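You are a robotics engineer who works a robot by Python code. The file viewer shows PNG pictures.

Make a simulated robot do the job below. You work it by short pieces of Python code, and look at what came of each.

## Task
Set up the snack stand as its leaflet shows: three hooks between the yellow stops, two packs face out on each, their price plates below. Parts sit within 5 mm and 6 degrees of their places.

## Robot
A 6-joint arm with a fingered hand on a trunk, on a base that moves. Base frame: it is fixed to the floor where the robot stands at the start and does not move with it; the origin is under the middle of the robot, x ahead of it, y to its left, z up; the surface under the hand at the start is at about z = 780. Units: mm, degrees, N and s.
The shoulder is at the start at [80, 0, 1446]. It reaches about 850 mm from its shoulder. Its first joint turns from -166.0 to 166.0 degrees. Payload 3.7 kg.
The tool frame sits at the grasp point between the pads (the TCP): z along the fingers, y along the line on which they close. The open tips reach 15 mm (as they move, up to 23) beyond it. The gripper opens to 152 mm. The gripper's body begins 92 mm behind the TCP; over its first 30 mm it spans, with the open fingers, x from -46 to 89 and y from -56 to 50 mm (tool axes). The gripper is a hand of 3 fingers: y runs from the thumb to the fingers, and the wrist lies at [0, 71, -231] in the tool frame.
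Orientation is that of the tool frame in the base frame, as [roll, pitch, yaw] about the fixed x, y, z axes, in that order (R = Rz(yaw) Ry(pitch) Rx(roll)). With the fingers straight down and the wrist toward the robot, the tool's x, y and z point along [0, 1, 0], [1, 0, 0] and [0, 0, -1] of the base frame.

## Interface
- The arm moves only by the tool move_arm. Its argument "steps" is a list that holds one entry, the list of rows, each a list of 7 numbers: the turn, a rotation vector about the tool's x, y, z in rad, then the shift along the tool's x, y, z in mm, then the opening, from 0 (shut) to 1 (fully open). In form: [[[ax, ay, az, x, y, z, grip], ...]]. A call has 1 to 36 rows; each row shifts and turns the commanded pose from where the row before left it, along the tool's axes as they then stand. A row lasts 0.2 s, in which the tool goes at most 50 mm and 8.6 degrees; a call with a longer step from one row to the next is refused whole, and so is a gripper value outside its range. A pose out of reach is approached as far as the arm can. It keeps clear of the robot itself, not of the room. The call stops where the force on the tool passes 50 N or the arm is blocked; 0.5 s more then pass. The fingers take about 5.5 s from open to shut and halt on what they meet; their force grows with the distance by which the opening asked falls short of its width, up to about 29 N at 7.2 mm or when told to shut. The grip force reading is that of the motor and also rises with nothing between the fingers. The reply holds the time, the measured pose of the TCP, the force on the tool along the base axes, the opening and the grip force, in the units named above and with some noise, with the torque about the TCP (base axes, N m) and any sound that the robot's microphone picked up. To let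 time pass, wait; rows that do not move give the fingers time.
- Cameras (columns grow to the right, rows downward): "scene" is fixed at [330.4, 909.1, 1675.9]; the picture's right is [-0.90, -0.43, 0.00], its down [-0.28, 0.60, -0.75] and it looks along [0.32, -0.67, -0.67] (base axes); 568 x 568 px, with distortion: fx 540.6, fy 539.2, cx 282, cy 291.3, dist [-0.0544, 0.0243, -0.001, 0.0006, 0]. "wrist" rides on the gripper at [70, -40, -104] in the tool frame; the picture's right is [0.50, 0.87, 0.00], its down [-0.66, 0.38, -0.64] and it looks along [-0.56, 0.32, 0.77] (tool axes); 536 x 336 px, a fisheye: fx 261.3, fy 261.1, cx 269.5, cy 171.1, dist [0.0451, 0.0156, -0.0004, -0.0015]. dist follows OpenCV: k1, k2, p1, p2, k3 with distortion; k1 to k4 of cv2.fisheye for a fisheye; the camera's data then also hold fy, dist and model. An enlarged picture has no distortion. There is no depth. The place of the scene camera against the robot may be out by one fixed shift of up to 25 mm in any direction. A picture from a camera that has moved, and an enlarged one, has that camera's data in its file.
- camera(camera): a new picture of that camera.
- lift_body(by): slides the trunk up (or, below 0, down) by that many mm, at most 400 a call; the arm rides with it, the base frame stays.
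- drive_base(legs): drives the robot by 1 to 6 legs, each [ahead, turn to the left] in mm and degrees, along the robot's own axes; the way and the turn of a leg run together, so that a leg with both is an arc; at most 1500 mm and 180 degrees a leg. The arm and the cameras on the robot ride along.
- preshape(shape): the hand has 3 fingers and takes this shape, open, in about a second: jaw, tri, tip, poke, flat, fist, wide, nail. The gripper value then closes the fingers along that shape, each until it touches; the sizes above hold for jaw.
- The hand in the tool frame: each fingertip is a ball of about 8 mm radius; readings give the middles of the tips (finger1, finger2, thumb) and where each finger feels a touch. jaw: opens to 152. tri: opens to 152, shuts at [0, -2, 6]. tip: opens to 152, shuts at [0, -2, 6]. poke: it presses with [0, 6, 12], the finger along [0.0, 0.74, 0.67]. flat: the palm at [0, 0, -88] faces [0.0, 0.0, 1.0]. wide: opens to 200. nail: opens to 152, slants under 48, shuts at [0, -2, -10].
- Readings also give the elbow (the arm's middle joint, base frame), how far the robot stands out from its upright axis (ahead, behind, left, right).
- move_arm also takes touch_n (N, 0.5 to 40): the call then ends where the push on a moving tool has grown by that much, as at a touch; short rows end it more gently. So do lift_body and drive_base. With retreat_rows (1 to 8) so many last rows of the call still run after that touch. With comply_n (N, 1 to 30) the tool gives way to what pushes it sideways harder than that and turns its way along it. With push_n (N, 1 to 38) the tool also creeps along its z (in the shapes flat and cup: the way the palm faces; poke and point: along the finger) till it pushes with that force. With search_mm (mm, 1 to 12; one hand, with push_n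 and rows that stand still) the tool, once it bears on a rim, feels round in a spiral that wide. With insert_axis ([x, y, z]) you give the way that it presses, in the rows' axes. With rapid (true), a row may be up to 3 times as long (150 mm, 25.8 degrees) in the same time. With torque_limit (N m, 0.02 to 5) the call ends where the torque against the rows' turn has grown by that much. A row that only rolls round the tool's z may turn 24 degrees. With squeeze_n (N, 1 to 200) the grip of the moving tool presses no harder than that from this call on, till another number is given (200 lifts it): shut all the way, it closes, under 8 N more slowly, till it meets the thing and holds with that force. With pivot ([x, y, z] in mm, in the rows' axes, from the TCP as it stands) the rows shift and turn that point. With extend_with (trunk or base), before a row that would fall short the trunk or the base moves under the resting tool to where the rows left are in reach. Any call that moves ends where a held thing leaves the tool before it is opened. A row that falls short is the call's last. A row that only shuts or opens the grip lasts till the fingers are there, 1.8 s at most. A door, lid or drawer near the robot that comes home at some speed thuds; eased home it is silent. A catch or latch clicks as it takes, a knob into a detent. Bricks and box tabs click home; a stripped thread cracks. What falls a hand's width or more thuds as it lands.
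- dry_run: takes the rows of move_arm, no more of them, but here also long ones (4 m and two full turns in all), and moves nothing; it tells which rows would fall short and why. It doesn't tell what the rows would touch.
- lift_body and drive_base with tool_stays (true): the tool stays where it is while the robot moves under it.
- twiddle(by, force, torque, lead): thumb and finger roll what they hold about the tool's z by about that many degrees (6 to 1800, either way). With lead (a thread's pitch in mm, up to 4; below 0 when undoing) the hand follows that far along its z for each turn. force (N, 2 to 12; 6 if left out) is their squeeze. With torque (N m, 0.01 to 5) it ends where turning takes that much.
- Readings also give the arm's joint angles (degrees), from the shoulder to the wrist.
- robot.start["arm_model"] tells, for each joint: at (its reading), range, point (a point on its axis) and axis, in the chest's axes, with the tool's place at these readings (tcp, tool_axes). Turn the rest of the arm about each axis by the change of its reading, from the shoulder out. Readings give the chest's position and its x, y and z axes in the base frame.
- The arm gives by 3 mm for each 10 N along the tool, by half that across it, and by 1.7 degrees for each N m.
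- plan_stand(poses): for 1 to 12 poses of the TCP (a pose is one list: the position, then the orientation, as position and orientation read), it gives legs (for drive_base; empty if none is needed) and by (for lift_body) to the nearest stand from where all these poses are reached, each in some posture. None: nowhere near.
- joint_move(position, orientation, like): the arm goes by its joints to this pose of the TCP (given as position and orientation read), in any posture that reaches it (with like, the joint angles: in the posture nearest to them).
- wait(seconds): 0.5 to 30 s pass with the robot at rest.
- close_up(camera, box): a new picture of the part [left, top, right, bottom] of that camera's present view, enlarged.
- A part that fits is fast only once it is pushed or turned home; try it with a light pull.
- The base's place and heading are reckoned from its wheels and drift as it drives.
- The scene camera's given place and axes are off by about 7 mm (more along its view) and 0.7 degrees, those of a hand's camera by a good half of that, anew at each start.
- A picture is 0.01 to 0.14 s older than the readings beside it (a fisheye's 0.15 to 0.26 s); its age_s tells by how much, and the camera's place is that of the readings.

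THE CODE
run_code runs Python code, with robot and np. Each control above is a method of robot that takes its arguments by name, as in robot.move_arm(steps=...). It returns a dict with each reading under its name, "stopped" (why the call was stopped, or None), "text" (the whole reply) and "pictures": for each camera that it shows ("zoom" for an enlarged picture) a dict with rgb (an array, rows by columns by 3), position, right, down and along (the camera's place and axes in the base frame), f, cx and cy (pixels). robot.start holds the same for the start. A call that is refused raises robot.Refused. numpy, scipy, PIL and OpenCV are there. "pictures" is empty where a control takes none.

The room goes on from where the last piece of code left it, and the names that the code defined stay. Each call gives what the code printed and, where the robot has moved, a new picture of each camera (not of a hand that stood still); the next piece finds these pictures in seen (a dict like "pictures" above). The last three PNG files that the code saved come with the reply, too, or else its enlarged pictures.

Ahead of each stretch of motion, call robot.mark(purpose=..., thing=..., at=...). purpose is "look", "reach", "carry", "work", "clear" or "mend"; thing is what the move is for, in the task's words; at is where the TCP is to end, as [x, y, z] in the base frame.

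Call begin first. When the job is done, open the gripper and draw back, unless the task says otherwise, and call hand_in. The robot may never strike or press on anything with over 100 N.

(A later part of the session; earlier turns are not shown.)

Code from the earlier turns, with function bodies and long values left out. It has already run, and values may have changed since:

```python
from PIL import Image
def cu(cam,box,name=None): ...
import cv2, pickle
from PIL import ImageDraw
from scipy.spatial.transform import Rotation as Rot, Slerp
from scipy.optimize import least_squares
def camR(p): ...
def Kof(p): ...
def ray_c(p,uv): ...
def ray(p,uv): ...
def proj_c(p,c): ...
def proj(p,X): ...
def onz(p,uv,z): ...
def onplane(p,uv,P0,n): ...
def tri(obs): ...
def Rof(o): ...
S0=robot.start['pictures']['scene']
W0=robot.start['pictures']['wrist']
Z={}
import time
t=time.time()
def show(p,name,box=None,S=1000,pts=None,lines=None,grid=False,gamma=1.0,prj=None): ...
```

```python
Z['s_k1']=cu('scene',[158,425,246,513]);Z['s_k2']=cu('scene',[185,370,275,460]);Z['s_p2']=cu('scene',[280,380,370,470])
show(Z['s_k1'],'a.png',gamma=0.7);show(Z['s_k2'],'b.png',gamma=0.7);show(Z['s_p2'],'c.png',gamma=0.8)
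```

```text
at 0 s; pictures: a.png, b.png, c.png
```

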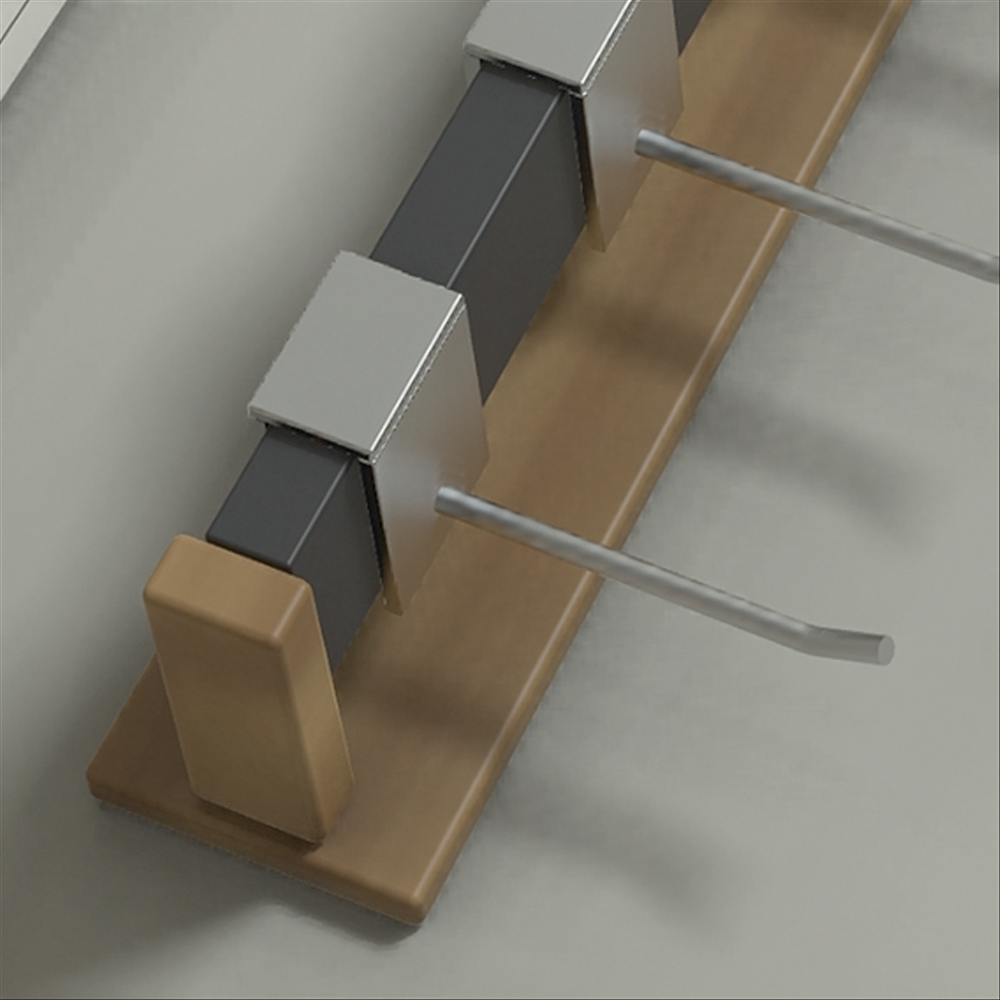

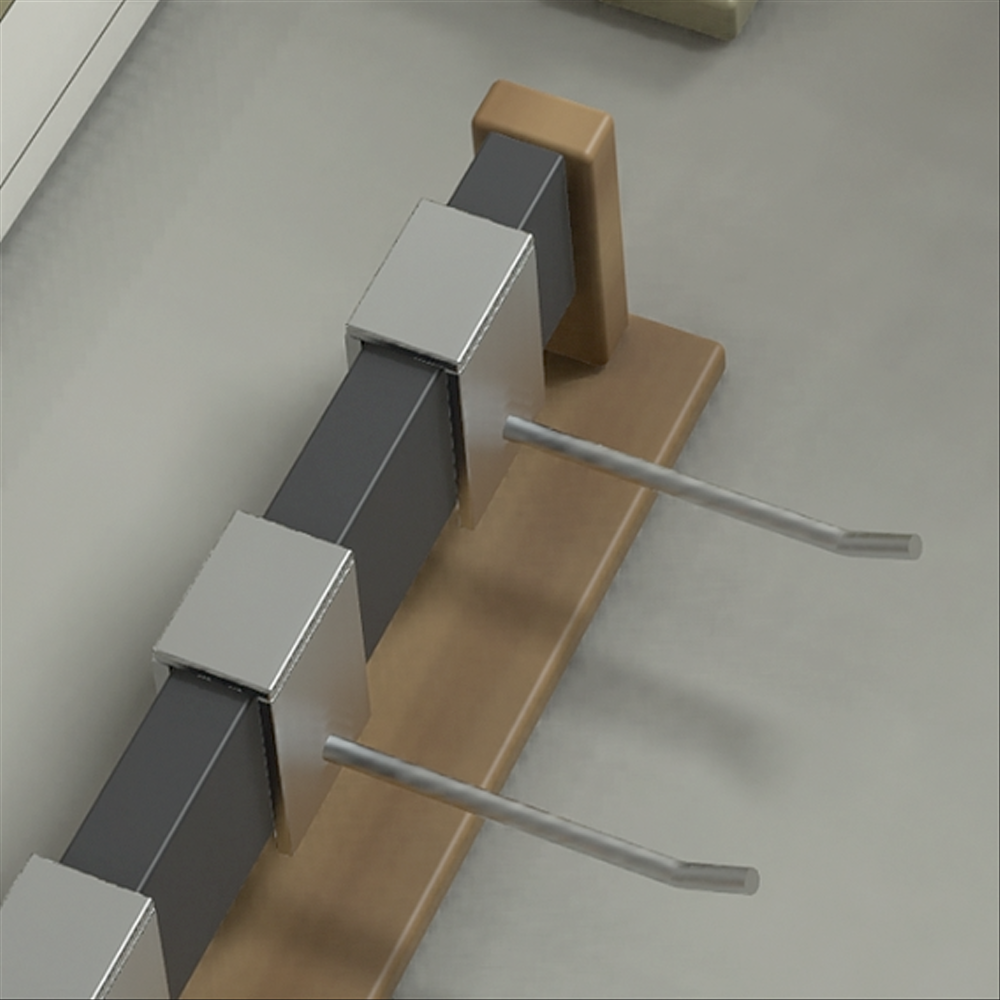

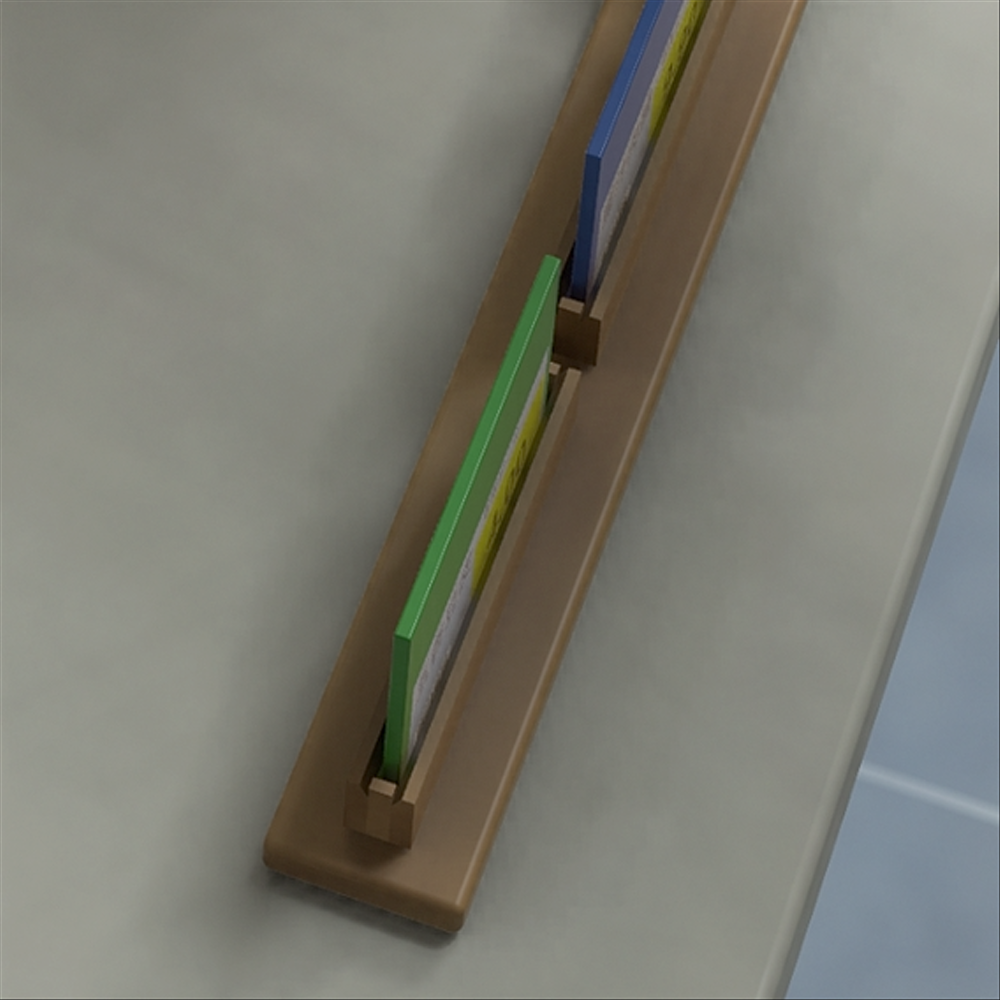

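```python
Z['w0d']=cu('wrist',[50,55,165,170]);Z['w0e']=cu('wrist',[375,55,490,170]);Z['w0f']=cu('wrist',[170,190,345,320])
show(Z['w0d'],'a.png',gamma=0.6);show(Z['w0e'],'b.png',gamma=0.6);show(Z['w0f'],'c.png',gamma=0.7)
```

```text
at 0 s; pictures: a.png, b.png, c.png
```

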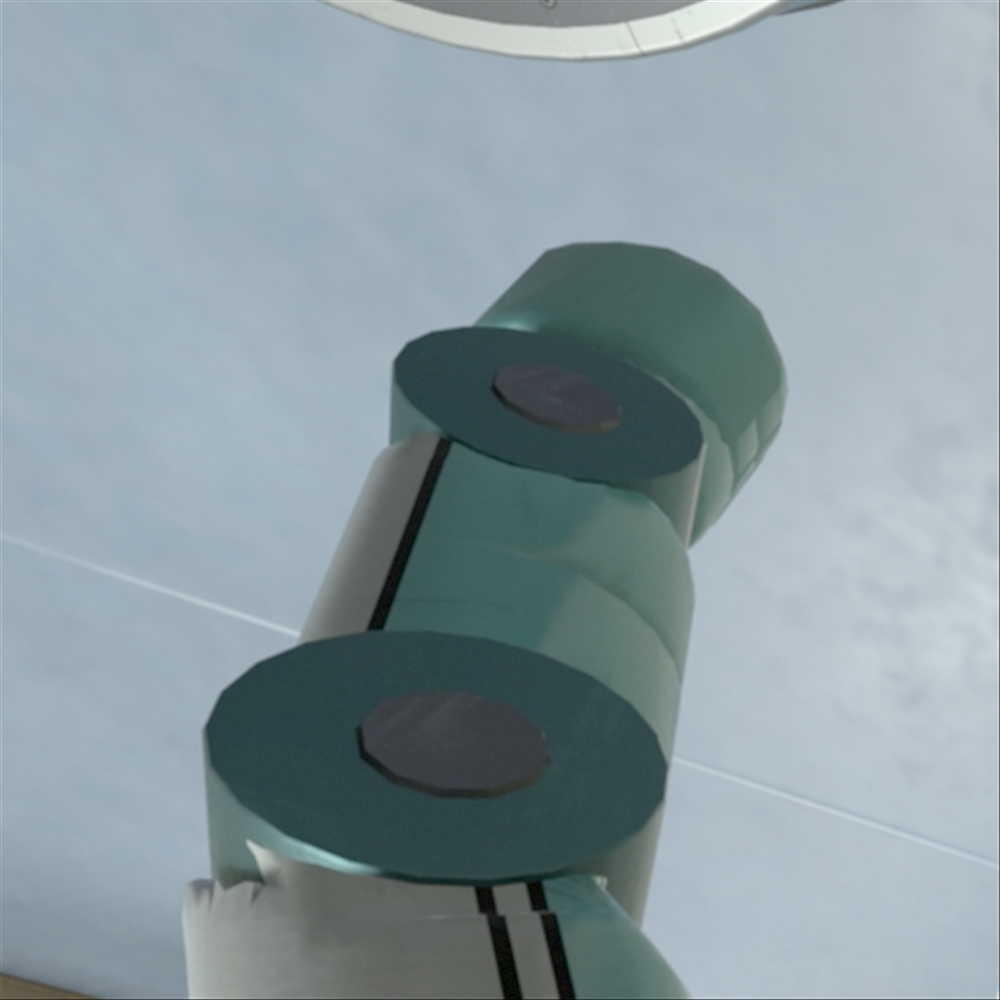

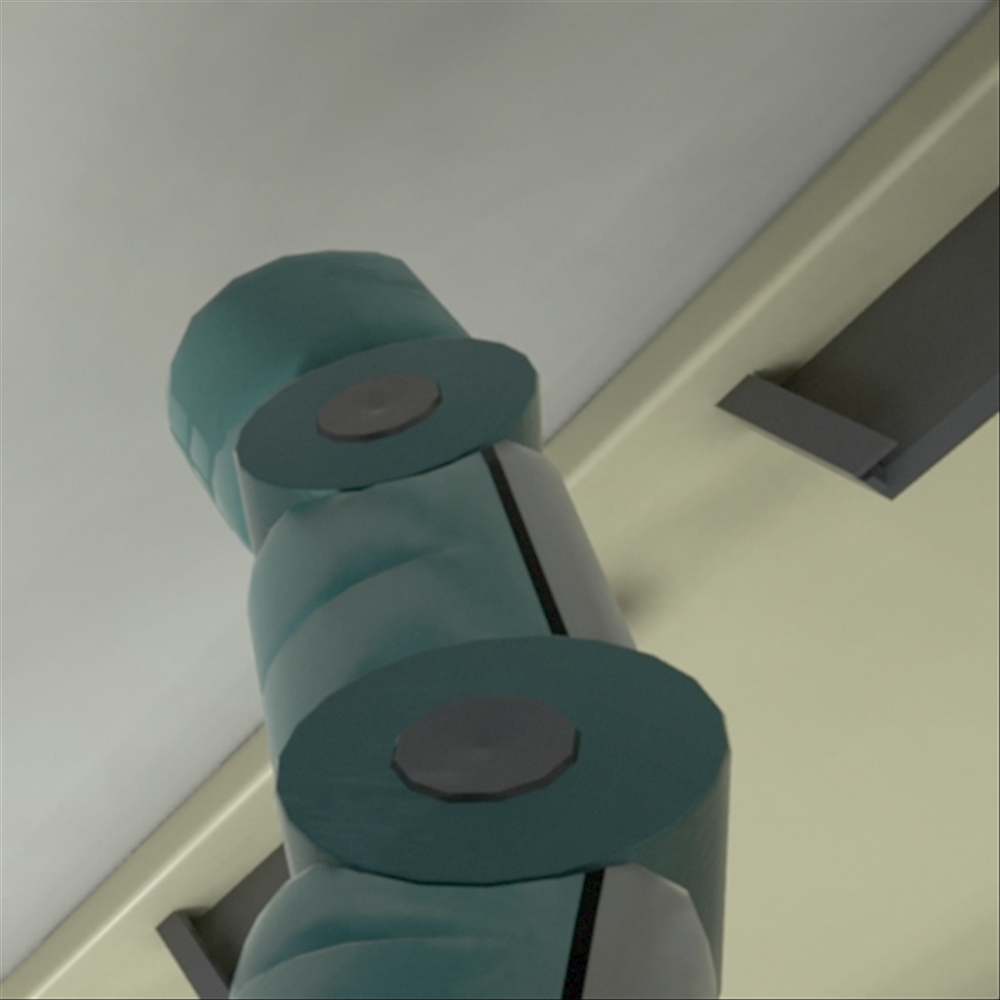

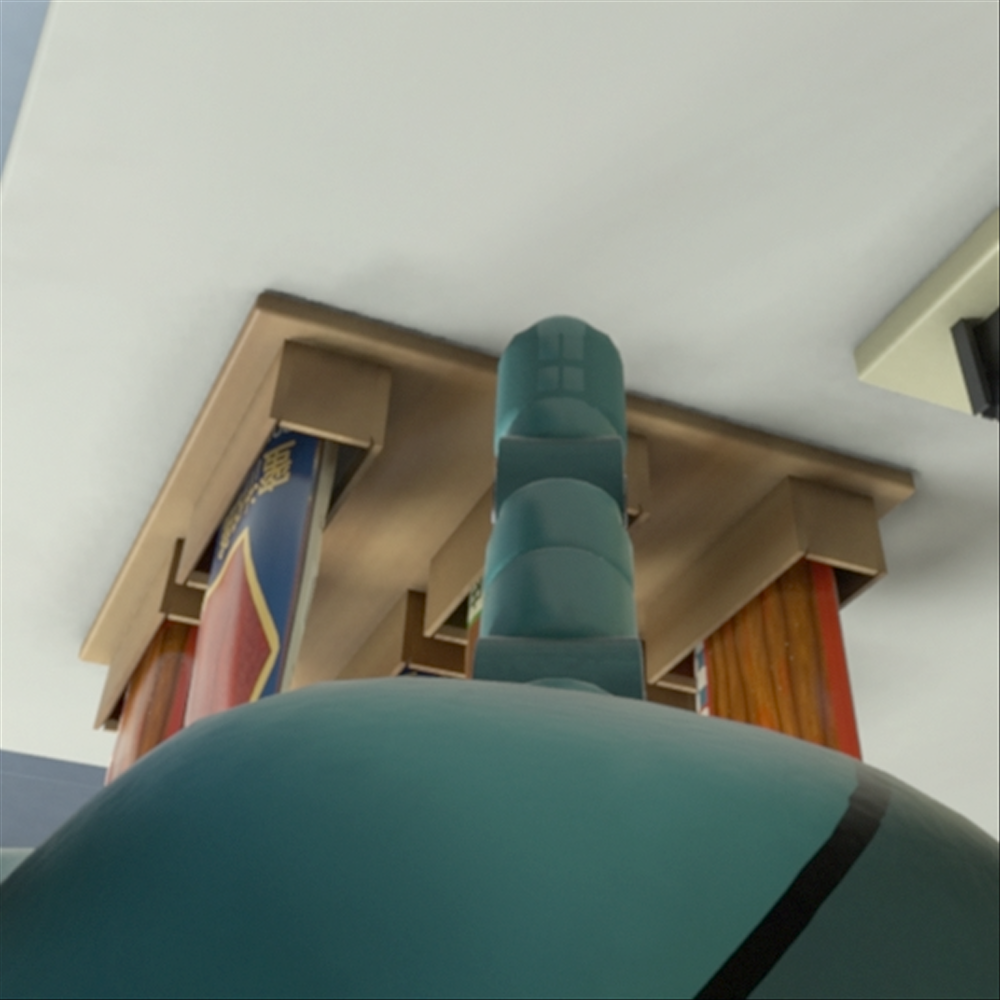

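```python
np.set_printoptions(precision=4)
for i in range(3):
    r=robot.camera(camera='wrist'); print({k:v for k,v in r.items() if k not in('pictures',)}); p=r['pictures']['wrist']; print(p['position'],p['right'],p['down'],p['along'])
r=robot.dry_run(steps=[[[0,0,0,0,0,-10,1]]]); print({k:v for k,v in r.items() if k not in('pictures',)})
np.set_printoptions(precision=2)
print(robot.start['text'])
```

```text
{'stopped': None, 'text': 'taken', 'taken': ''}
[ 495.2  118.  1027.5] [0.8658 0.5003 0.0002] [ 0.3826 -0.6625  0.644 ] [ 0.3223 -0.5575 -0.7651]
{'stopped': None, 'text': 'taken', 'taken': ''}
[ 495.2  118.  1027.5] [0.8658 0.5003 0.0002] [ 0.3826 -0.6625  0.644 ] [ 0.3223 -0.5575 -0.7651]
{'stopped': None, 'text': 'taken', 'taken': ''}
[ 495.2  118.  1027.5] [0.8658 0.5003 0.0002] [ 0.3826 -0.6625  0.644 ] [ 0.3223 -0.5575 -0.7651]
{'stopped': None, 'text': 'would fall short: row 1 (row 1: joint 5 at its end (1 is at the shoulder); short by 8.0 mm and 0.0 degrees; no clear posture reaches the last pose from here; it does with the tool turned by [0.0, -30.0, 0.0] degrees about the base axes; with extend_with the robot looks for a place from which the rows are in reach)\nfingertips at the last pose, as now bent (base frame): [[578.0, 119.0, 927.0], [578.0, -27.0, 927.0], [452.0, 47.0, 927.0]]', 'would fall short': 'row 1 (row 1: joint 5 at its end (1 is at the shoulder); short by 8.0 mm and 0.0 degrees; no clear posture reaches the last pose from here; it does with the tool turned by [0.0, -30.0, 0.0] degrees about the base axes; with extend_with the robot looks for a place from which the rows are in reach)', 'fingertips at the last pose, as now bent (base frame)': [[578.0, 119.0, 927.0], [578.0, -27.0, 927.0], [452.0, 47.0, 927.0]]}
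time_s: 0.0
position: [536.5, 45.3, 923.4]
orientation: [180.0, 0.1, 90.0]
force: [0.4, -0.7, 0.4]
wrist_torque: [-0.01, 0.04, 0.0]
grip_width: 151.8
grasp_force: 0.1
shape: jaw
fingertips: [[73.7, 42.2, 6.3], [-73.3, 41.8, 6.3], [-0.2, -83.8, 6.0]]
joint angles: [-5.0, 50.1, 0.0, 25.2, 3.6, -115.2, 5.4]
elbow: [364.2, 23.4, 1254.8]
trunk travel left (down, up): [-806.0, 34.0]
robot x, y, heading: [-0.4, -1.5, 0.1]
stands out: [660.0, 268.0, 304.0, 304.0]
chest position: [0.5, 0.9, 1444.8]
chest axes: [[1.0, 0.0, 0.0], [0.0, 1.0, 0.0], [0.0, 0.0, 1.0]]
at 0 s; pictures: scene, wrist
```

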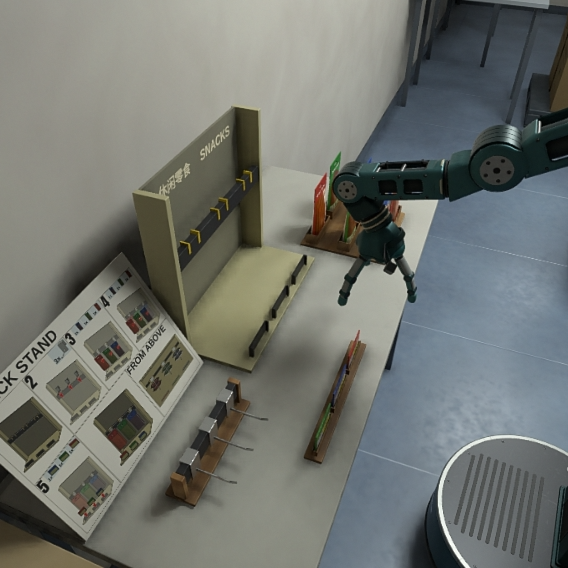

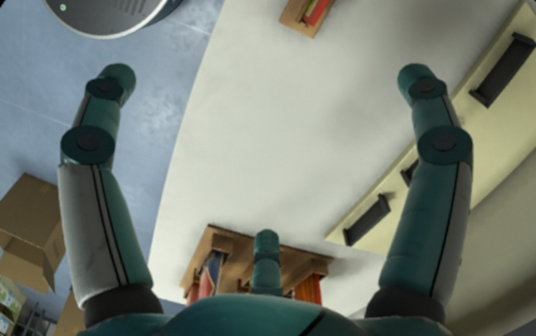

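```python
# tool pose from wrist-camera pose (nominal link fixed at start)
P0=np.array([535.7,46.5,923.0]);R0=np.array([[0,1,0],[1,0,0],[0,0,-1.]]).T
CAMp=R0.T@(W0['position']-P0); CAMR=R0.T@camR(W0); print(CAMp)
def toolpose(p):
    R=camR(p)@CAMR.T; return p['position']-R@CAMp,R
def isscene(p): return np.linalg.norm(p['position']-S0['position'])<1
PAR={};PRI={}
def par(n,v,s=1000.):
    PAR[n]=float(v);PRI[n]=(float(v),s)
for i in 'xyz':
    par('sp'+i,0,15);par('sr'+i,0,0.6);par('wp'+i,0,2.5);par('wr'+i,0,0.35)
def Rz(a):
    c,s=np.cos(np.radians(a)),np.sin(np.radians(a));return np.array([[c,-s,0],[s,c,0],[0,0,1.]])
def rv(v): return Rot.from_rotvec(np.radians(v)).as_matrix()
def campose(p,q=None):
    q=q or PAR
    if '_R' not in p: p['_R']=camR(p)
    if isscene(p):
        return p['position']+[q['spx'],q['spy'],q['spz']], rv([q['srx'],q['sry'],q['srz']])@p['_R']
    Rt=p['_R']@CAMR.T
    o=p['position']+Rt@[q['wpx'],q['wpy'],q['wpz']]; R=p['_R']@rv([q['wrx'],q['wry'],q['wrz']])
    v=p.get('view')
    if v and v+'_x' in q:
        o=o+[q[v+'_x'],q[v+'_y'],q[v+'_z']]; R=rv([q[v+'_a'],q[v+'_b'],q[v+'_c']])@R
    return o,R
def cor(p):
    o,R=campose(p); d={k:v for k,v in p.items() if k!='_R'}; d.update(position=o,right=R[:,0],down=R[:,1],along=R[:,2]); return d
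def D(p,uv): return np.array(uv,float)*p['rgb'].shape[1]/1000.
OBS=[]
def ob(pic,frame,lst,sig=1.5):
    for e,uv,*s in lst: OBS.append((pic,frame,e,compile(e,'e','eval'),np.array(uv,float),s[0] if s else sig))
def world(frame,loc,q,p=None):
    if frame=='W': return np.array(loc,float)
    if frame[0]=='T':
        P,R=TP[frame]; return P+R@np.array(loc,float)
    return np.array([q[frame+'x'],q[frame+'y'],q['zt']])+Rz(q[frame+'a'])@np.array(loc,float)
TP={'T0':(P0,R0)}
def fing(a,r,l,z): return Rz(a)@np.array([r,l,z])
ENV={'fing':fing,'np':np,'Rz':Rz}
def resid(q,obs,raw=False):
    cp={};out=[]
    for pic,fr,e,c,uv,s in obs:
        p=Z[pic]
        if pic not in cp: cp[pic]=campose(p,q)
        o,R=cp[pic]; X=(world(fr,eval(c,ENV,q),q)-o)@R
        k=1000./p['rgb'].shape[1]
        d=(np.array([X[0]/X[2]*p['f']+p['cx'],X[1]/X[2]*p['f']+p['cy']]) if 'model' not in p else proj_c(p,X)[0])*k-uv
        out.append(d if raw else d/s)
    return np.array(out)
def solve(verbose=2.5,free=None,obs=None):
    global SD
    obs=obs or OBS
    names=free or list(PAR); m=np.array([PRI[n][0] for n in names]); s=np.array([PRI[n][1] for n in names])
    def f(x):
        q=dict(PAR);q.update(zip(names,x)); r=resid(q,obs).ravel(); r=np.sign(r)*np.sqrt(2*4*(np.sqrt(1+r*r/4)-1)); return np.r_[r,(x-m)/s]
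    r=least_squares(f,[PAR[n] for n in names],method='lm'); PAR.update(zip(names,map(float,r.x)))
    SD=dict(zip(names,np.sqrt(np.diag(np.linalg.inv(r.jac.T@r.jac)))))
    rr=resid(PAR,obs,True); print('rms',np.sqrt((rr**2).mean()))
    for o,d in zip(obs,rr):
        if np.linalg.norm(d)/o[5]>verbose: print('  ',o[0],o[2],o[4],d)
def rep(names=None): print('; '.join(f"{n}={PAR[n]:.2f}({SD.get(n,0):.2f})" for n in (names or PAR)))
par('zt',780,3)
for n,v in dict(Sx=720,Sy=60,Sa=4,tb=12,Wd=195,hp=115,hu0=12,hu1=21,hw=43,hh=30,hl=34,pu0=130,pu1=190,pw=183,ph=380,ru0=137,ru1=152,rz=240,rzb=200,bu=184,sv=17,su=133,szb=215,szt=250,sub=156,svo=22,svt=20).items(): par(n,v)
def hold(k,d):
    c={'L':'hp','M':'0','R':'-hp'}[k]
    E=dict(LFB=f'(hu0,{c}+hw,tb)',LBB=f'(hu1,{c}+hw,tb)',LBT=f'(hu1,{c}+hw,tb+hh)',LFT=f'(hu0,{c}+hw,tb+hh)',LIB=f'(hu0,{c}+hl,tb)',RIB=f'(hu0,{c}-hl,tb)',RFB=f'(hu0,{c}-hw,tb)',RFT=f'(hu0,{c}-hw,tb+hh)',RBT=f'(hu1,{c}-hw,tb+hh)',RBB=f'(hu1,{c}-hw,tb)',LIT=f'(hu0,{c}+hl,tb+hh)',RIT=f'(hu0,{c}-hl,tb+hh)')
    return [(E[a],b) for a,b in d.items()]
ob('s_h1','S',[('(0,Wd,tb)',(290,894),3),('(0,Wd,0)',(290,930),3)]+hold('L',dict(LFB=(315,749),LBB=(269,737),LBT=(264,634),LFT=(311,645),LIB=(327,728),RIB=(476,464),RFB=(487,446),RFT=(486,344),RBT=(443,332)))+hold('M',dict(LFB=(561,316),LBB=(519,305),LBT=(518,204),LFT=(561,214),RIB=(702,70),RFB=(711,55))))
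ob('s_h2','S',hold('R',dict(LFB=(499,663),LBB=(458,654),LBT=(461,553),LFT=(501,562),RIB=(622,448),RFB=(630,435),RFT=(635,335),RBT=(596,325)))+hold('M',dict(RBT=(396,665),RFT=(437,676),RFB=(434,778),RIB=(425,793),LBT=(241,927)))+[('(0,-Wd,tb)',(717,361),3),('(0,-Wd,0)',(714,399),3),('(pu0,-pw,tb)',(126,254),3),('(pu0,-Wd,tb)',(148,224),3)])
ob('w0b','S',hold('R',dict(LFB=(574,254),LIB=(549,274),LBT=(684,403),RBT=(340,688),RFT=(301,676),RFB=(263,543),RIB=(281,527)))+hold('M',dict(RFB=(751,88),RIB=(779,62),RFT=(836,220)))+[('(0,-Wd,tb)',(123,622),3),('(0,-Wd,0)',(116,572),3)])
ob('w0c','S',hold('L',dict(LFB=(695,272),LIB=(654,311),LFT=(906,279),LBT=(933,312),RBT=(333,809),RFB=(198,736),RIB=(224,712),RFT=(311,792))),2)
ob('w0e','S',hold('L',dict(RFB=(718,404),RIB=(749,375),RBT=(892,499),RIT=(898,443),RFT=(862,477)))+hold('M',dict(LIB=(156,929),LFB=(177,910))))
# stops: k centre, side +1 left / -1 right
def stop(k,s,d):
    c={'L':'hp','M':'0','R':'-hp'}[k]; g='+' if s>0 else '-'
    E=dict(BI=f'(su,{c}{g}sv,szb)',BO=f'(su,{c}{g}svo,szb)',TFO=f'(su,{c}{g}svo,szt)',TBO=f'(sub,{c}{g}svo,szt)',TBI=f'(sub,{c}{g}svt,szt)',TFI=f'(su,{c}{g}svt,szt)')
    return [(E[a],b) for a,b in d.items()]
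ob('s_r1','S',stop('L',1,dict(BO=(683,785),BI=(696,768),TBO=(577,652),TBI=(584,644),TFO=(667,672)))+stop('L',-1,dict(BI=(782,668),BO=(795,652),TBO=(694,521),TFO=(782,542)))+stop('M',1,dict(BO=(987,426),TBO=(895,300),TBI=(900,293)))+[('(pu0,Wd,ph)',(422,219),3),('(pu0,pw,ph)',(464,176),3),('(pu1,Wd,ph)',(74,138),3)])
ob('s_r2','S',stop('L',-1,dict(BI=(99,929),BO=(113,912),TBO=(13,781),TFO=(101,802)))+stop('M',1,dict(BO=(305,686),BI=(316,672),TBO=(212,559),TBI=(219,552)))+stop('M',-1,dict(BI=(389,587),BO=(401,573),TBO=(312,448),TFO=(394,466)))+stop('R',1,dict(BO=(567,379),BI=(577,367),TBO=(482,258),TBI=(487,252)))+stop('R',-1,dict(BI=(640,293),BO=(649,282),TBO=(568,162),TFO=(645,177)))+[('(ru0,-pw,rz)',(709,118)),('(ru1,-pw,rz)',(653,107)),('(ru0,-pw,rzb)',(713,271),3),('(bu,-pw,tb)',(549,927),3)])
ob('s_r3','S',[('(pu0,-pw,ph)',(665,168),3),('(pu0,-Wd,ph)',(687,143),3),('(pu1,-Wd,ph)',(411,95),3)])
# plates
for n,v in dict(Px=520,Py=245,Pa=4,plw=40,plt=3,plh=50,pr_u=0,pr_v=-100,pb_u=0,pb_v=0,pg_u=0,pg_v=100,Pw=155,Pd=17,Pt=8).items(): par(n,v)
def plate(k,d):
    E=dict(RB=f'({k}_u+plt/2,{k}_v-plw,plh)',RF=f'({k}_u-plt/2,{k}_v-plw,plh)',LB=f'({k}_u+plt/2,{k}_v+plw,plh)',LF=f'({k}_u-plt/2,{k}_v+plw,plh)')
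    return [(E[a],b) for a,b in d.items()]
ob('w0a','P',plate('pr',dict(RF=(496,490),RB=(529,508)))+[('(-Pd,-Pw,Pt)',(183,463),5),('(Pd,-Pw,Pt)',(517,647),5)],2)
ob('s_p1','P',plate('pr',dict(RB=(595,106),RF=(609,110),LB=(479,398),LF=(493,401)))+plate('pb',dict(RB=(443,486),RF=(459,490),LB=(311,819),LF=(327,823)))+plate('pg',dict(RB=(271,921),RF=(287,925)))+[('(-Pd,-Pw,Pt)',(679,266),3),('(Pd,-Pw,Pt)',(510,220),3)])
ob('s_p2','P',plate('pg',dict(RB=(545,255),RF=(561,259),LB=(394,634),LF=(411,639)))+[('(-Pd,Pw,Pt)',(463,912),3),('(Pd,Pw,Pt)',(262,846),3),('(-Pd,Pw,0)',(460,936),3),('(Pd,Pw,0)',(262,868),3)])
# hubs
for n,v in dict(h1r=72,h1l=10,h1z=-42,h2r=82,h2l=9,h2z=-12).items(): par(n,v,5 if n[2]!='l' else 1.5)
ob('w0d','T0',[('fing(-90,h1r,h1l,h1z)',(456,741)),('fing(-90,h2r,h2l,h2z)',(558,396))],4)
ob('w0e','T0',[('fing(30,h1r,-h1l,h1z)',(484,745)),('fing(30,h2r,-h2l,h2z)',(378,405))],4)
ob('hand0','T0',[('fing(30,h1r,-h1l,h1z)',(283,658)),('fing(30,h2r,-h2l,h2z)',(224,800)),('fing(-90,h1r,h1l,h1z)',(822,640)),('fing(-90,h2r,h2l,h2z)',(855,775))],2)
# packs rack
for n,v in dict(Qx=680,Qy=-200,Qa=4,Qd=115,Qt=8,Ql=230).items(): par(n,v)
ob('s_h2','Q',[('(Qd,0,Qt)',(556,203),3),('(Qd,0,0)',(556,226),3)]);ob('w0b','Q',[('(Qd,0,Qt)',(212,792),3),('(Qd,0,0)',(208,761),3)])
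ob('w0f','Q',[('(Qd,0,Qt)',(916,491),3),('(-Qd,0,0)',(261,288),3),('(-Qd,0,Qt)',(255,303),3),('(-Qd,-Ql,Qt)',(78,659),3)])
# hooks rack
for n,v in dict(Kx=690,Ky=455,Ka=4,Kd=27,Kw=118,Kt=8,kpd=12,kpw=112,kpi=100,kph=75,kz=75,kf=-11,kb=11,kw=15,kh=45,k1=65,k2=0,k3=-65,pgz=45,pgl=70,pgz1=45,pgl2=82,pgz2=51,krz=72,krd=7.5).items(): par(n,v)
def hookpts(k,d):
    E=dict(LF=f'(kf,{k}+kw,kz)',RF=f'(kf,{k}-kw,kz)',LB=f'(kb,{k}+kw,kz)',RB=f'(kb,{k}-kw,kz)',LD=f'(kf,{k}+kw,kz-kh)',RD=f'(kf,{k}-kw,kz-kh)',root=f'(kf,{k},pgz)',bend=f'(kf-pgl,{k},pgz1)',tip=f'(kf-pgl2,{k},pgz2)')
    return [(E[a],b) for a,b in d.items()]
ob('s_k1','K',hookpts('k1',dict(LF=(371,453),RF=(464,294),LB=(247,407),RB=(342,250),LD=(400,615),RD=(488,452),root=(441,499),bend=(806,638),tip=(886,650)))+hookpts('k2',dict(LF=(583,86),LB=(463,44),LD=(603,251),RD=(683,103),root=(641,142))),2)
ob('s_k1','K',[('(-Kd,Kw,0)',(420,928)),('(-Kd,Kw,Kt)',(421,905)),('(Kd,Kw,Kt)',(83,776)),('(Kd,Kw,0)',(90,798)),('(-kpd,kpw,Kt)',(321,846)),('(kpd,kpw,Kt)',(192,794)),('(-kpd,kpw,kph)',(279,645)),('(kpd,kpw,kph)',(141,592)),('(kpd,kpi,kph)',(179,532)),('(-kpd,kpi,kph)',(313,584))],3)
ob('s_k2','K',hookpts('k3',dict(LF=(459,365),RF=(533,235),LB=(345,325),RB=(422,198),LD=(472,530),RD=(545,398),root=(509,427),bend=(838,541),tip=(915,547)))+hookpts('k2',dict(LF=(270,693),RF=(353,551),LB=(152,651),RB=(238,510),LD=(290,857),RD=(370,710),root=(329,748),bend=(676,874),tip=(752,881)))+hookpts('k1',dict(RB=(33,854),RF=(152,898))),2)
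ob('s_k2','K',[('(-Kd,-Kw,Kt)',(725,344)),('(-kpd,-kpi,Kt)',(606,367)),('(-kpd,-kpi,kph)',(591,160)),('(-kpd,-kpw,kph)',(613,115)),('(kpd,-kpw,kph)',(497,77)),('(-krd,-kpi,krz)',(562,155)),('(krd,-kpi,krz)',(490,131))],3)
solve();rep()
```

```text
[  71.5  -40.5 -104.5]
rms 31.87847708524097
   w0c (hu0,hp-hw,tb+hh) [311. 792.] [-4.85 -1.87]
   w0e (hu0,hp-hw,tb+hh) [862. 477.] [-6.13 -1.72]
   w0e (hu0,0+hl,tb) [156. 929.] [ 320.9  -300.01]
   w0e (hu0,0+hw,tb) [177. 910.] [ 326.95 -306.22]
spx=1.27(2.78); srx=-0.16(0.04); wpx=-0.50(1.05); wrx=0.02(0.06); spy=0.89(8.16); sry=0.28(0.06); wpy=0.95(0.64); wry=0.08(0.12); spz=-6.77(7.30); srz=0.88(0.11); wpz=-0.23(1.88); wrz=-0.11(0.08); zt=778.13(2.31); Sx=728.51(2.14); Sy=69.85(1.09); Sa=4.84(0.12); tb=11.94(0.46); Wd=207.26(2.04); hp=128.80(1.25); hu0=9.80(0.31); hu1=19.17(0.36); hw=43.98(0.43); hh=29.73(0.31); hl=38.20(0.38); pu0=146.59(1.50); pu1=212.83(2.16); pw=193.91(1.96); ph=394.95(3.84); ru0=151.74(1.57); ru1=165.72(1.71); rz=255.89(2.53); rzb=216.26(2.29); bu=203.57(2.17); sv=17.09(0.24); su=148.58(1.49); szb=237.12(2.33); szt=263.23(2.57); sub=167.40(1.67); svo=22.63(0.24); svt=20.06(0.32); Px=524.14(0.68); Py=251.13(2.00); Pa=4.82(0.13); plw=40.40(0.40); plt=2.79(0.12); plh=59.09(0.80); pr_u=0.06(0.26); pr_v=-103.75(1.07); pb_u=0.07(0.25); pb_v=0.24(0.40); pg_u=0.08(0.24); pg_v=104.15(1.07); Pw=157.96(1.55); Pd=17.52(0.25); Pt=7.04(0.68); h1r=69.14(0.78); h1l=10.03(0.98); h1z=-45.77(1.73); h2r=80.68(0.86); h2l=9.56(0.98); h2z=-13.26(1.73); Qx=690.67(1.93); Qy=-192.04(2.93); Qa=4.66(0.23); Qd=118.59(1.21); Qt=7.19(0.67); Ql=256.45(4.09); Kx=694.89(1.95); Ky=464.32(3.96); Ka=4.86(0.13); Kd=29.29(0.37); Kw=118.30(1.20); Kt=7.57(0.86); kpd=11.49(0.20); kpw=115.10(1.14); kpi=104.47(1.05); kph=68.42(1.05); kz=78.87(422.00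); kf=-13.20(161.60); kb=7.67(172.44); kw=14.62(7.60); kh=46.36(24.09); k1=72.96(208.82); k2=4.31(244.49); k3=-64.36(280.17); pgz=42.58(440.86); pgl=62.63(32.55); pgz1=42.03(441.14); pgl2=76.52(39.77); pgz2=47.87(438.11); krz=67.80(1.20); krd=7.01(0.43)
at 0 s; pictures: none, as the robot has not moved
```

```python
OBS[:]=[o for o in OBS if not(o[0]=='w0e' and o[2].startswith('(hu0,0+'))]
ob('w0e','S',hold('M',dict(RFB=(156,929),RIB=(177,910))))
CON=[]
def con(e,s): CON.append((e,compile(e,'e','eval'),s))
def solve(verbose=2.5,free=None,obs=None):
    global SD
    obs=obs or OBS
    names=free or list(PAR); m=np.array([PRI[n][0] for n in names]); s=np.array([PRI[n][1] for n in names])
    def f(x):
        q=dict(PAR);q.update(zip(names,x)); r=resid(q,obs).ravel(); r=np.sign(r)*np.sqrt(2*4*(np.sqrt(1+r*r/4)-1)); return np.r_[r,(x-m)/s,[eval(c,ENV,q)/sg for e,c,sg in CON]]
    r=least_squares(f,[PAR[n] for n in names],method='lm',diff_step=None,ftol=1e-6,xtol=1e-7); PAR.update(zip(names,map(float,r.x)))
    SD=dict(zip(names,np.sqrt(np.diag(np.linalg.inv(r.jac.T@r.jac)))))
    rr=resid(PAR,obs,True); print('rms',np.sqrt((rr**2).mean()))
    for o,d in zip(obs,rr):
        if np.linalg.norm(d)/o[5]>verbose: print('  ',o[0],o[2],o[4],d)
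con('kz-krz-2.3',0.5);con('kf+kb',1.5)
t=time.time();solve();rep();print(time.time()-t)
Z['lf']=cu('scene',[125,322,210,407]); show(Z['lf'],'a.png',gamma=0.7)
```

```text
rms 1.261671867335029
   w0e (hu0,hp-hw,tb+hh) [862. 477.] [-5.47 -2.13]
spx=2.15(2.77); srx=-0.10(0.04); wpx=-0.62(1.05); wrx=0.10(0.06); spy=0.70(8.16); sry=0.32(0.06); wpy=0.80(0.64); wry=0.16(0.12); spz=-5.77(7.31); srz=0.85(0.11); wpz=-0.20(1.88); wrz=-0.09(0.08); zt=778.28(2.31); Sx=728.22(2.14); Sy=70.62(1.08); Sa=4.77(0.12); tb=12.03(0.46); Wd=206.88(2.03); hp=128.56(1.25); hu0=9.78(0.31); hu1=19.10(0.36); hw=44.00(0.43); hh=29.69(0.31); hl=38.28(0.38); pu0=146.56(1.50); pu1=212.78(2.16); pw=193.46(1.96); ph=394.96(3.84); ru0=151.65(1.57); ru1=165.62(1.71); rz=255.93(2.53); rzb=216.32(2.29); bu=203.43(2.17); sv=17.06(0.24); su=148.53(1.49); szb=237.16(2.33); szt=263.26(2.57); sub=167.35(1.67); svo=22.59(0.24); svt=20.03(0.32); Px=524.14(0.68); Py=251.53(2.00); Pa=4.79(0.12); plw=40.39(0.40); plt=2.79(0.12); plh=58.77(0.80); pr_u=0.08(0.26); pr_v=-103.89(1.07); pb_u=0.11(0.25); pb_v=0.05(0.40); pg_u=0.13(0.24); pg_v=103.93(1.06); Pw=157.96(1.55); Pd=17.52(0.25); Pt=6.86(0.68); h1r=69.20(0.78); h1l=10.02(0.98); h1z=-45.60(1.73); h2r=80.77(0.86); h2l=9.58(0.98); h2z=-13.04(1.73); Qx=690.33(1.93); Qy=-190.75(2.91); Qa=4.66(0.23); Qd=118.28(1.21); Qt=7.21(0.67); Ql=254.39(4.05); Kx=695.02(1.95); Ky=464.74(3.97); Ka=4.80(0.13); Kd=29.29(0.37); Kw=118.25(1.20); Kt=7.61(0.86); kpd=11.50(0.20); kpw=115.04(1.14); kpi=104.38(1.05); kph=68.56(1.05); kz=70.51(1.26); kf=-9.96(0.33); kb=11.11(0.36); kw=14.77(0.16); kh=46.91(0.54); k1=68.70(0.77); k2=-0.64(0.47); k3=-69.98(0.88); pgz=33.79(1.21); pgl=63.30(0.66); pgz1=33.31(1.27); pgl2=77.34(0.79); pgz2=39.24(1.28); krz=68.11(1.19); krd=7.01(0.43)
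1.2358736991882324
at 0 s; pictures: a.png
```

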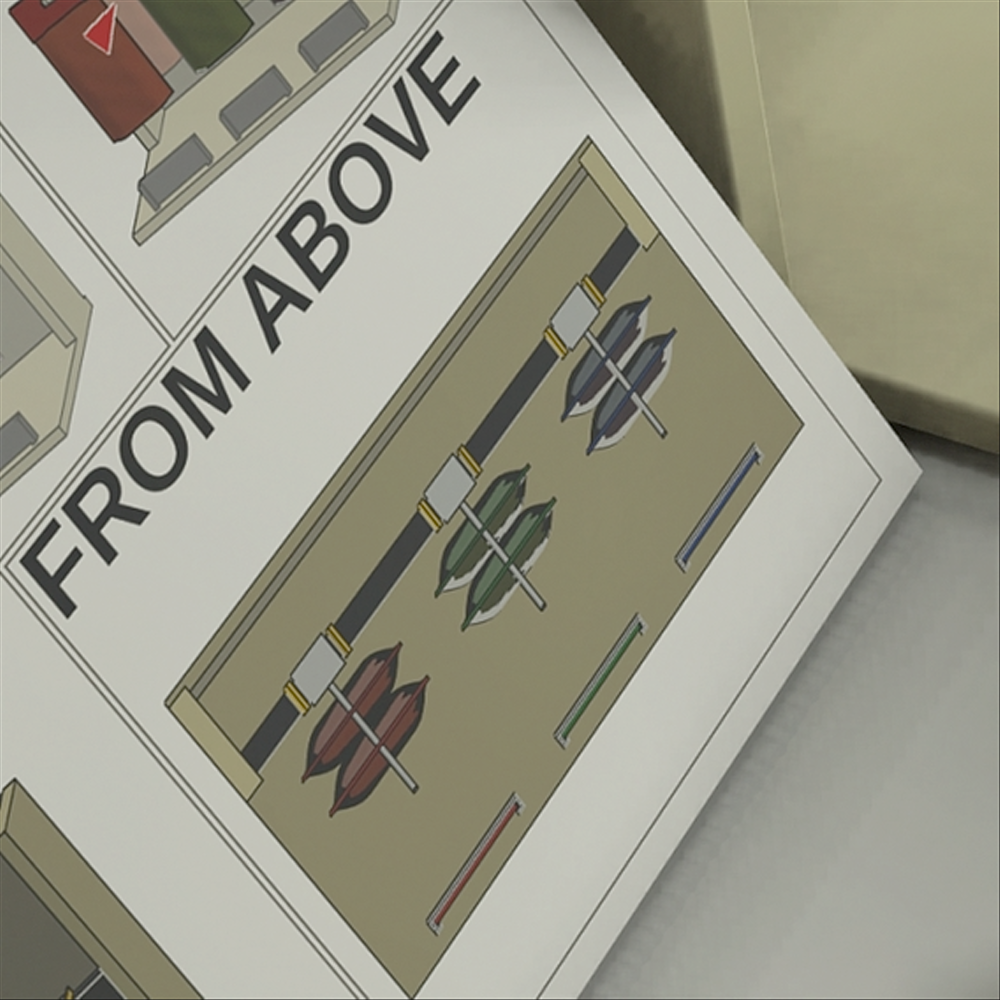

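```python
src=np.float32([[165,705],[589,136],[803,425],[413,1000]])*0.568
s=2.8;Wd=PAR['Wd'];De=PAR['pu1']
dst=np.float32([[0,0],[2*Wd,0],[2*Wd,De],[0,De]])*s
Hm=cv2.getPerspectiveTransform(src,dst)
im=cv2.warpPerspective(Z['lf']['rgb'],Hm,(int(2*Wd*s),int(De*s)),flags=cv2.INTER_CUBIC)
Image.fromarray((255*(im/255.)**0.7).astype(np.uint8)).save('a.png')
# whole leaflet by mosaic
Kl=Kof(Z['lf']); s2=0.8; T=np.array([[s2/s,0,1000],[0,s2/s,620],[0,0,1]])
can=np.zeros((950,1450,3),np.uint8)
for x in range(0,200,60):
    for y in range(245,520,65):
        p=cu('scene',[x,y,min(x+90,568),min(y+90,568)]); Hh=T@Hm@Kl@np.linalg.inv(Kof(p))
        w=cv2.warpPerspective(p['rgb'],Hh,(1450,950),flags=cv2.INTER_CUBIC); m=cv2.warpPerspective(np.ones((568,568),np.uint8),Hh,(1450,950),flags=cv2.INTER_NEAREST); m=cv2.erode(m,np.ones((7,7),np.uint8))>0
        can[m]=w[m]
Image.fromarray((255*(can/255.)**0.7).astype(np.uint8)).save('b.png')
```

```text
at 0 s; pictures: a.png, b.png
```

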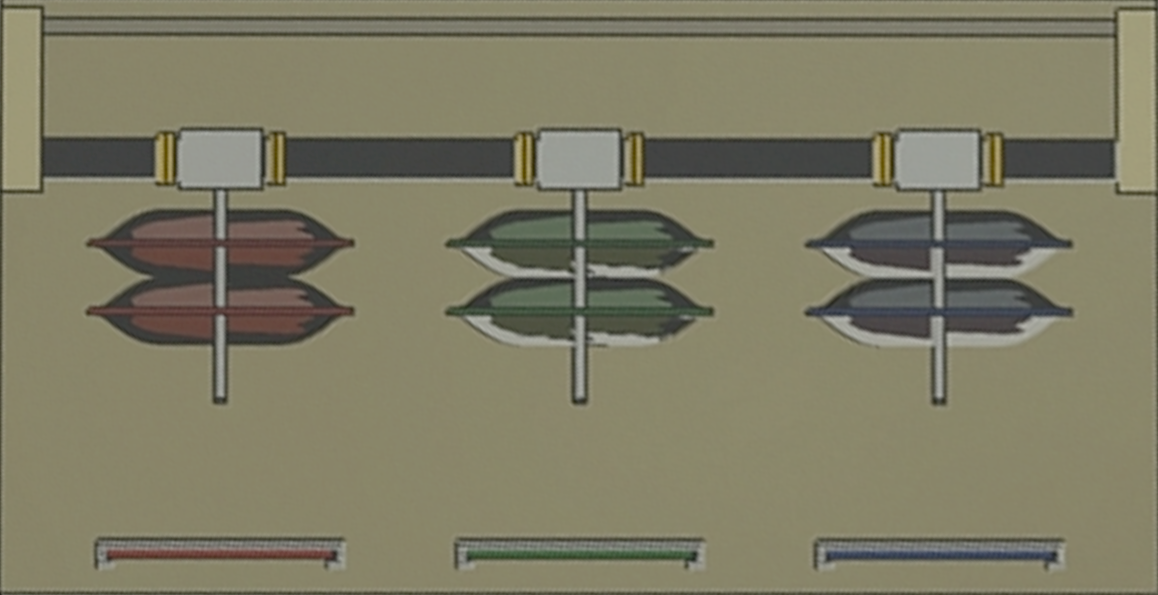

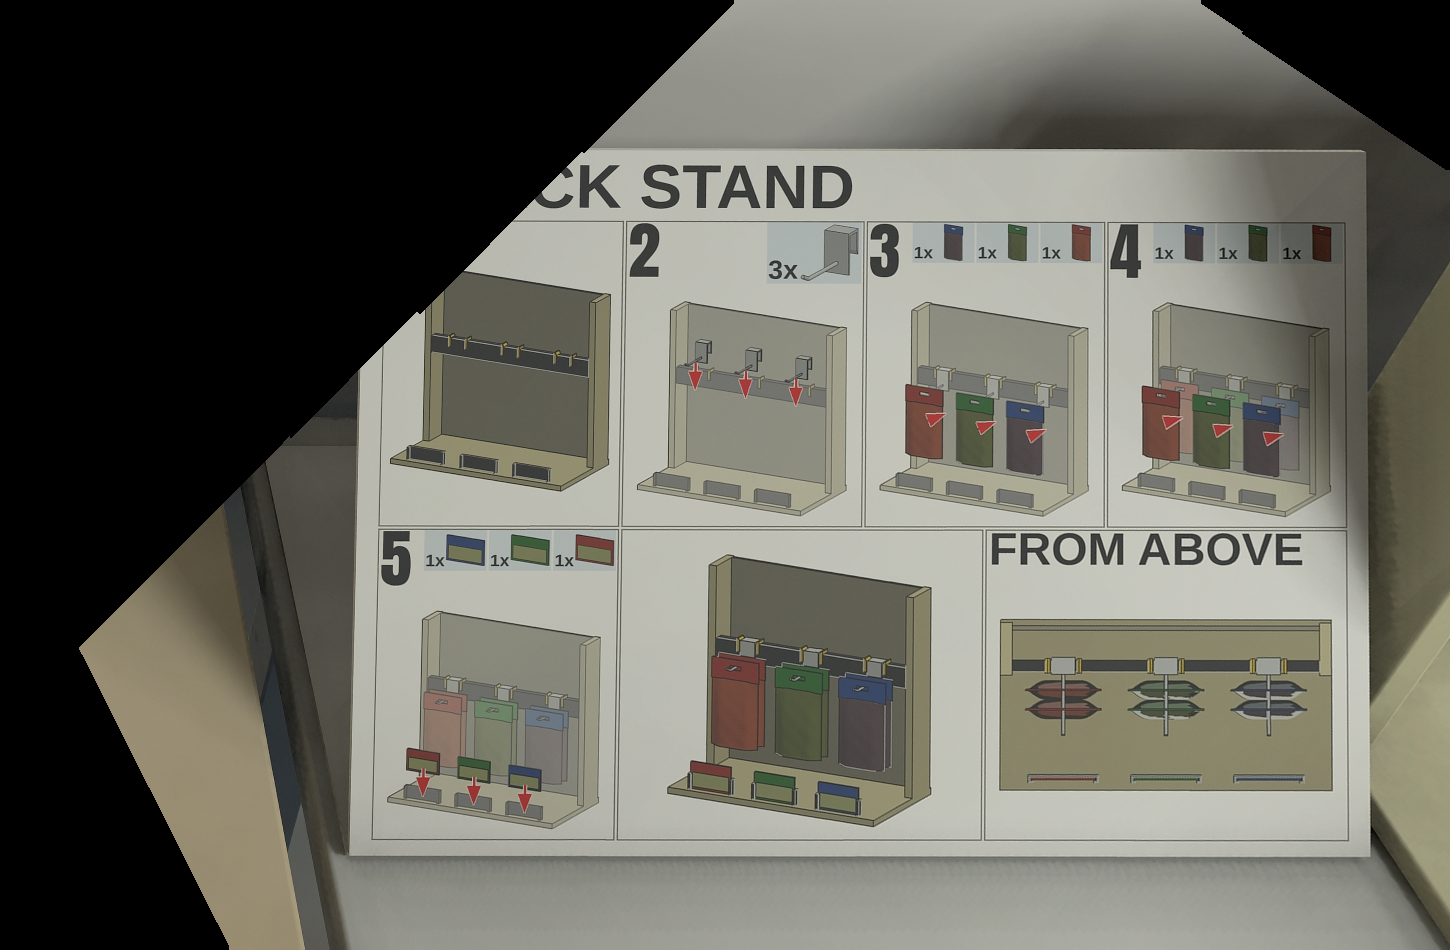

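```python
Sc=cor(S0);Wc=cor(W0)
print('table edge',onz(cor(Z['s_p1']),D(Z['s_p1'],[(1000,135),(730,1000)]),PAR['zt']),onz(cor(Z['s_p2']),D(Z['s_p2'],[(770,1000)]),PAR['zt']))
print('leg',onz(cor(Z['s_p1']),D(Z['s_p1'],[(944,556),(882,542)]),0))
for z in (250,300,350,400,450):
    a=onz(Sc,[(432,505),(445,465),(475,442),(510,436),(550,446),(450,552)],z); b=onz(Wc,[(50,5),(75,29),(105,38),(140,27),(163,3)],z)
    print(z,np.hypot(a[:,0],a[:,1]),np.hypot(b[:,0],b[:,1]),onz(Sc,[(557,487),(553,555)],z))
show(cu('scene',[410,410,568,568]),'a.png',gamma=0.7)
show(cu('scene',[320,60,568,310]),'b.png',gamma=0.7)
AM=robot.start['arm_model']; JI=[0,1,3,4,5,6]
Q0=np.array(AM['at'])[JI];JP=np.array(AM['point'])[JI];JA=np.array(AM['axis'])[JI];JA/=np.linalg.norm(JA,axis=1)[:,None];JR=np.array(AM['range'])[JI]
def rodr(a,t):
    K=np.array([[0,-a[2],a[1]],[a[2],0,-a[0]],[-a[1],a[0],0]]);return np.eye(3)+np.sin(t)*K+(1-np.cos(t))*K@K
def fk(q,full=False):
    R=np.eye(3);t=np.zeros(3);ps=[];ax=[]
    for i in range(6):
        ps.append(R@JP[i]+t);ax.append(R@JA[i])
        Ri=rodr(JA[i],np.radians(q[i]-Q0[i])); t=t+R@(JP[i]-Ri@JP[i]); R=R@Ri
    P=R@np.array(AM['tcp'])+t; Rt=R@R0
    return (P,Rt,np.array(ps),np.array(ax)) if full else (P,Rt)
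WT=R0.T@(JP[4]-np.array(AM['tcp'])); FT=R0.T@JA[5]
L1=np.linalg.norm(JP[2]-JP[1]);L2=np.linalg.norm(JP[4]-JP[2])
def elev(v): return np.degrees(np.arctan2(v[2],np.hypot(v[0],v[1])))
E1=elev(JP[2]-JP[1]);E2=elev(JP[4]-JP[2])
def wrap(a): return (a+180)%360-180
def sang(a,b,n):
    a=a-n*(a@n);b=b-n*(b@n);return np.degrees(np.arctan2(np.cross(a,b)@n,a@b))
def ik(P,R,st,flip=False):
    # st=(x,y,heading,chest z)
    B=Rz(st[2]); Pc=B.T@(np.array(P,float)-[st[0],st[1],st[3]]); Rc=B.T@R
    w=Pc+Rc@WT-JP[1]; d=np.linalg.norm(w)
    if d>L1+L2: return None,d
    q=Q0.copy(); q[0]=-np.degrees(np.arctan2(w[1],w[0]))
    a=np.degrees(np.arccos((L1**2+d*d-L2**2)/(2*L1*d))); b=180-np.degrees(np.arccos((L1**2+L2**2-d*d)/(2*L1*L2)))
    q[1]=Q0[1]+elev(w)-a-E1; q[2]=Q0[2]+b-(E2-E1)
    _,_,ps,ax=fk(q,True); f=Rc@FT
    ang=np.degrees(np.arccos(np.clip(f@ax[3],-1,1)))
    q[3]=wrap(Q0[3]+sang(ax[5],f,ax[3])+(180 if flip else 0)); q[4]=ang if flip else -ang
    _,Rt,ps,ax=fk(q,True); q[5]=wrap(Q0[5]+sang(Rt[:,0],Rc[:,0],ax[5]))
    return q,d
print(L1,L2,WT,FT,ik(P0,R0,(0,0,0,1445.9)))
qq=np.array([20,30,70,-40,-60,100.]);P,R=fk(qq);print(ik(P,R,(0,0,0,0)))
```

```text
table edge [[473.84  21.53 778.28]
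 [452.58 252.4  778.28]] [[443.03 395.39 778.28]]
leg [[ 551.86 -540.25    0.  ]
 [ 574.06 -536.52   -0.  ]]
250 [280.29 267.13 258.46 256.16 250.33 273.32] [237.08 245.41 256.93 261.64 259.83] [[ -44.31 -117.21  250.  ]
 [ -55.19   89.17  250.  ]]
300 [293.09 265.7  240.15 224.08 209.26 295.24] [199.51 222.86 248.78 267.16 272.77] [[-31.04 -81.05 300.  ]
 [-41.53 118.06 300.  ]]
350 [308.08 268.55 226.82 195.38 168.95 317.71] [165.7  205.73 245.05 274.92 286.44] [[-17.77 -44.89 350.  ]
 [-27.88 146.95 350.  ]]
400 [324.95 275.54 219.38 171.76 130.11 340.62] [138.41 195.44 245.94 284.74 300.74] [[ -4.5   -8.73 400.  ]
 [-14.23 175.84 400.  ]]
450 [343.44 286.38 218.43 155.56  94.54 363.88] [122.12 193.08 251.4  296.42 315.58] [[  8.77  27.42 450.  ]
 [ -0.58 204.74 450.  ]]
343.117545456364 264.04020527184866 [   0.    70.7 -230.6] [ 0.   -0.64  0.77] (array([  -5.05,   50.08,   25.24,    3.58, -115.17,    5.4 ]), np.float64(604.0382934880868))
(array([ 20.01,  30.  ,  70.  , -39.99, -59.99, 100.  ]), np.float64(536.2005119766915))
at 0 s; pictures: a.png, b.png
```

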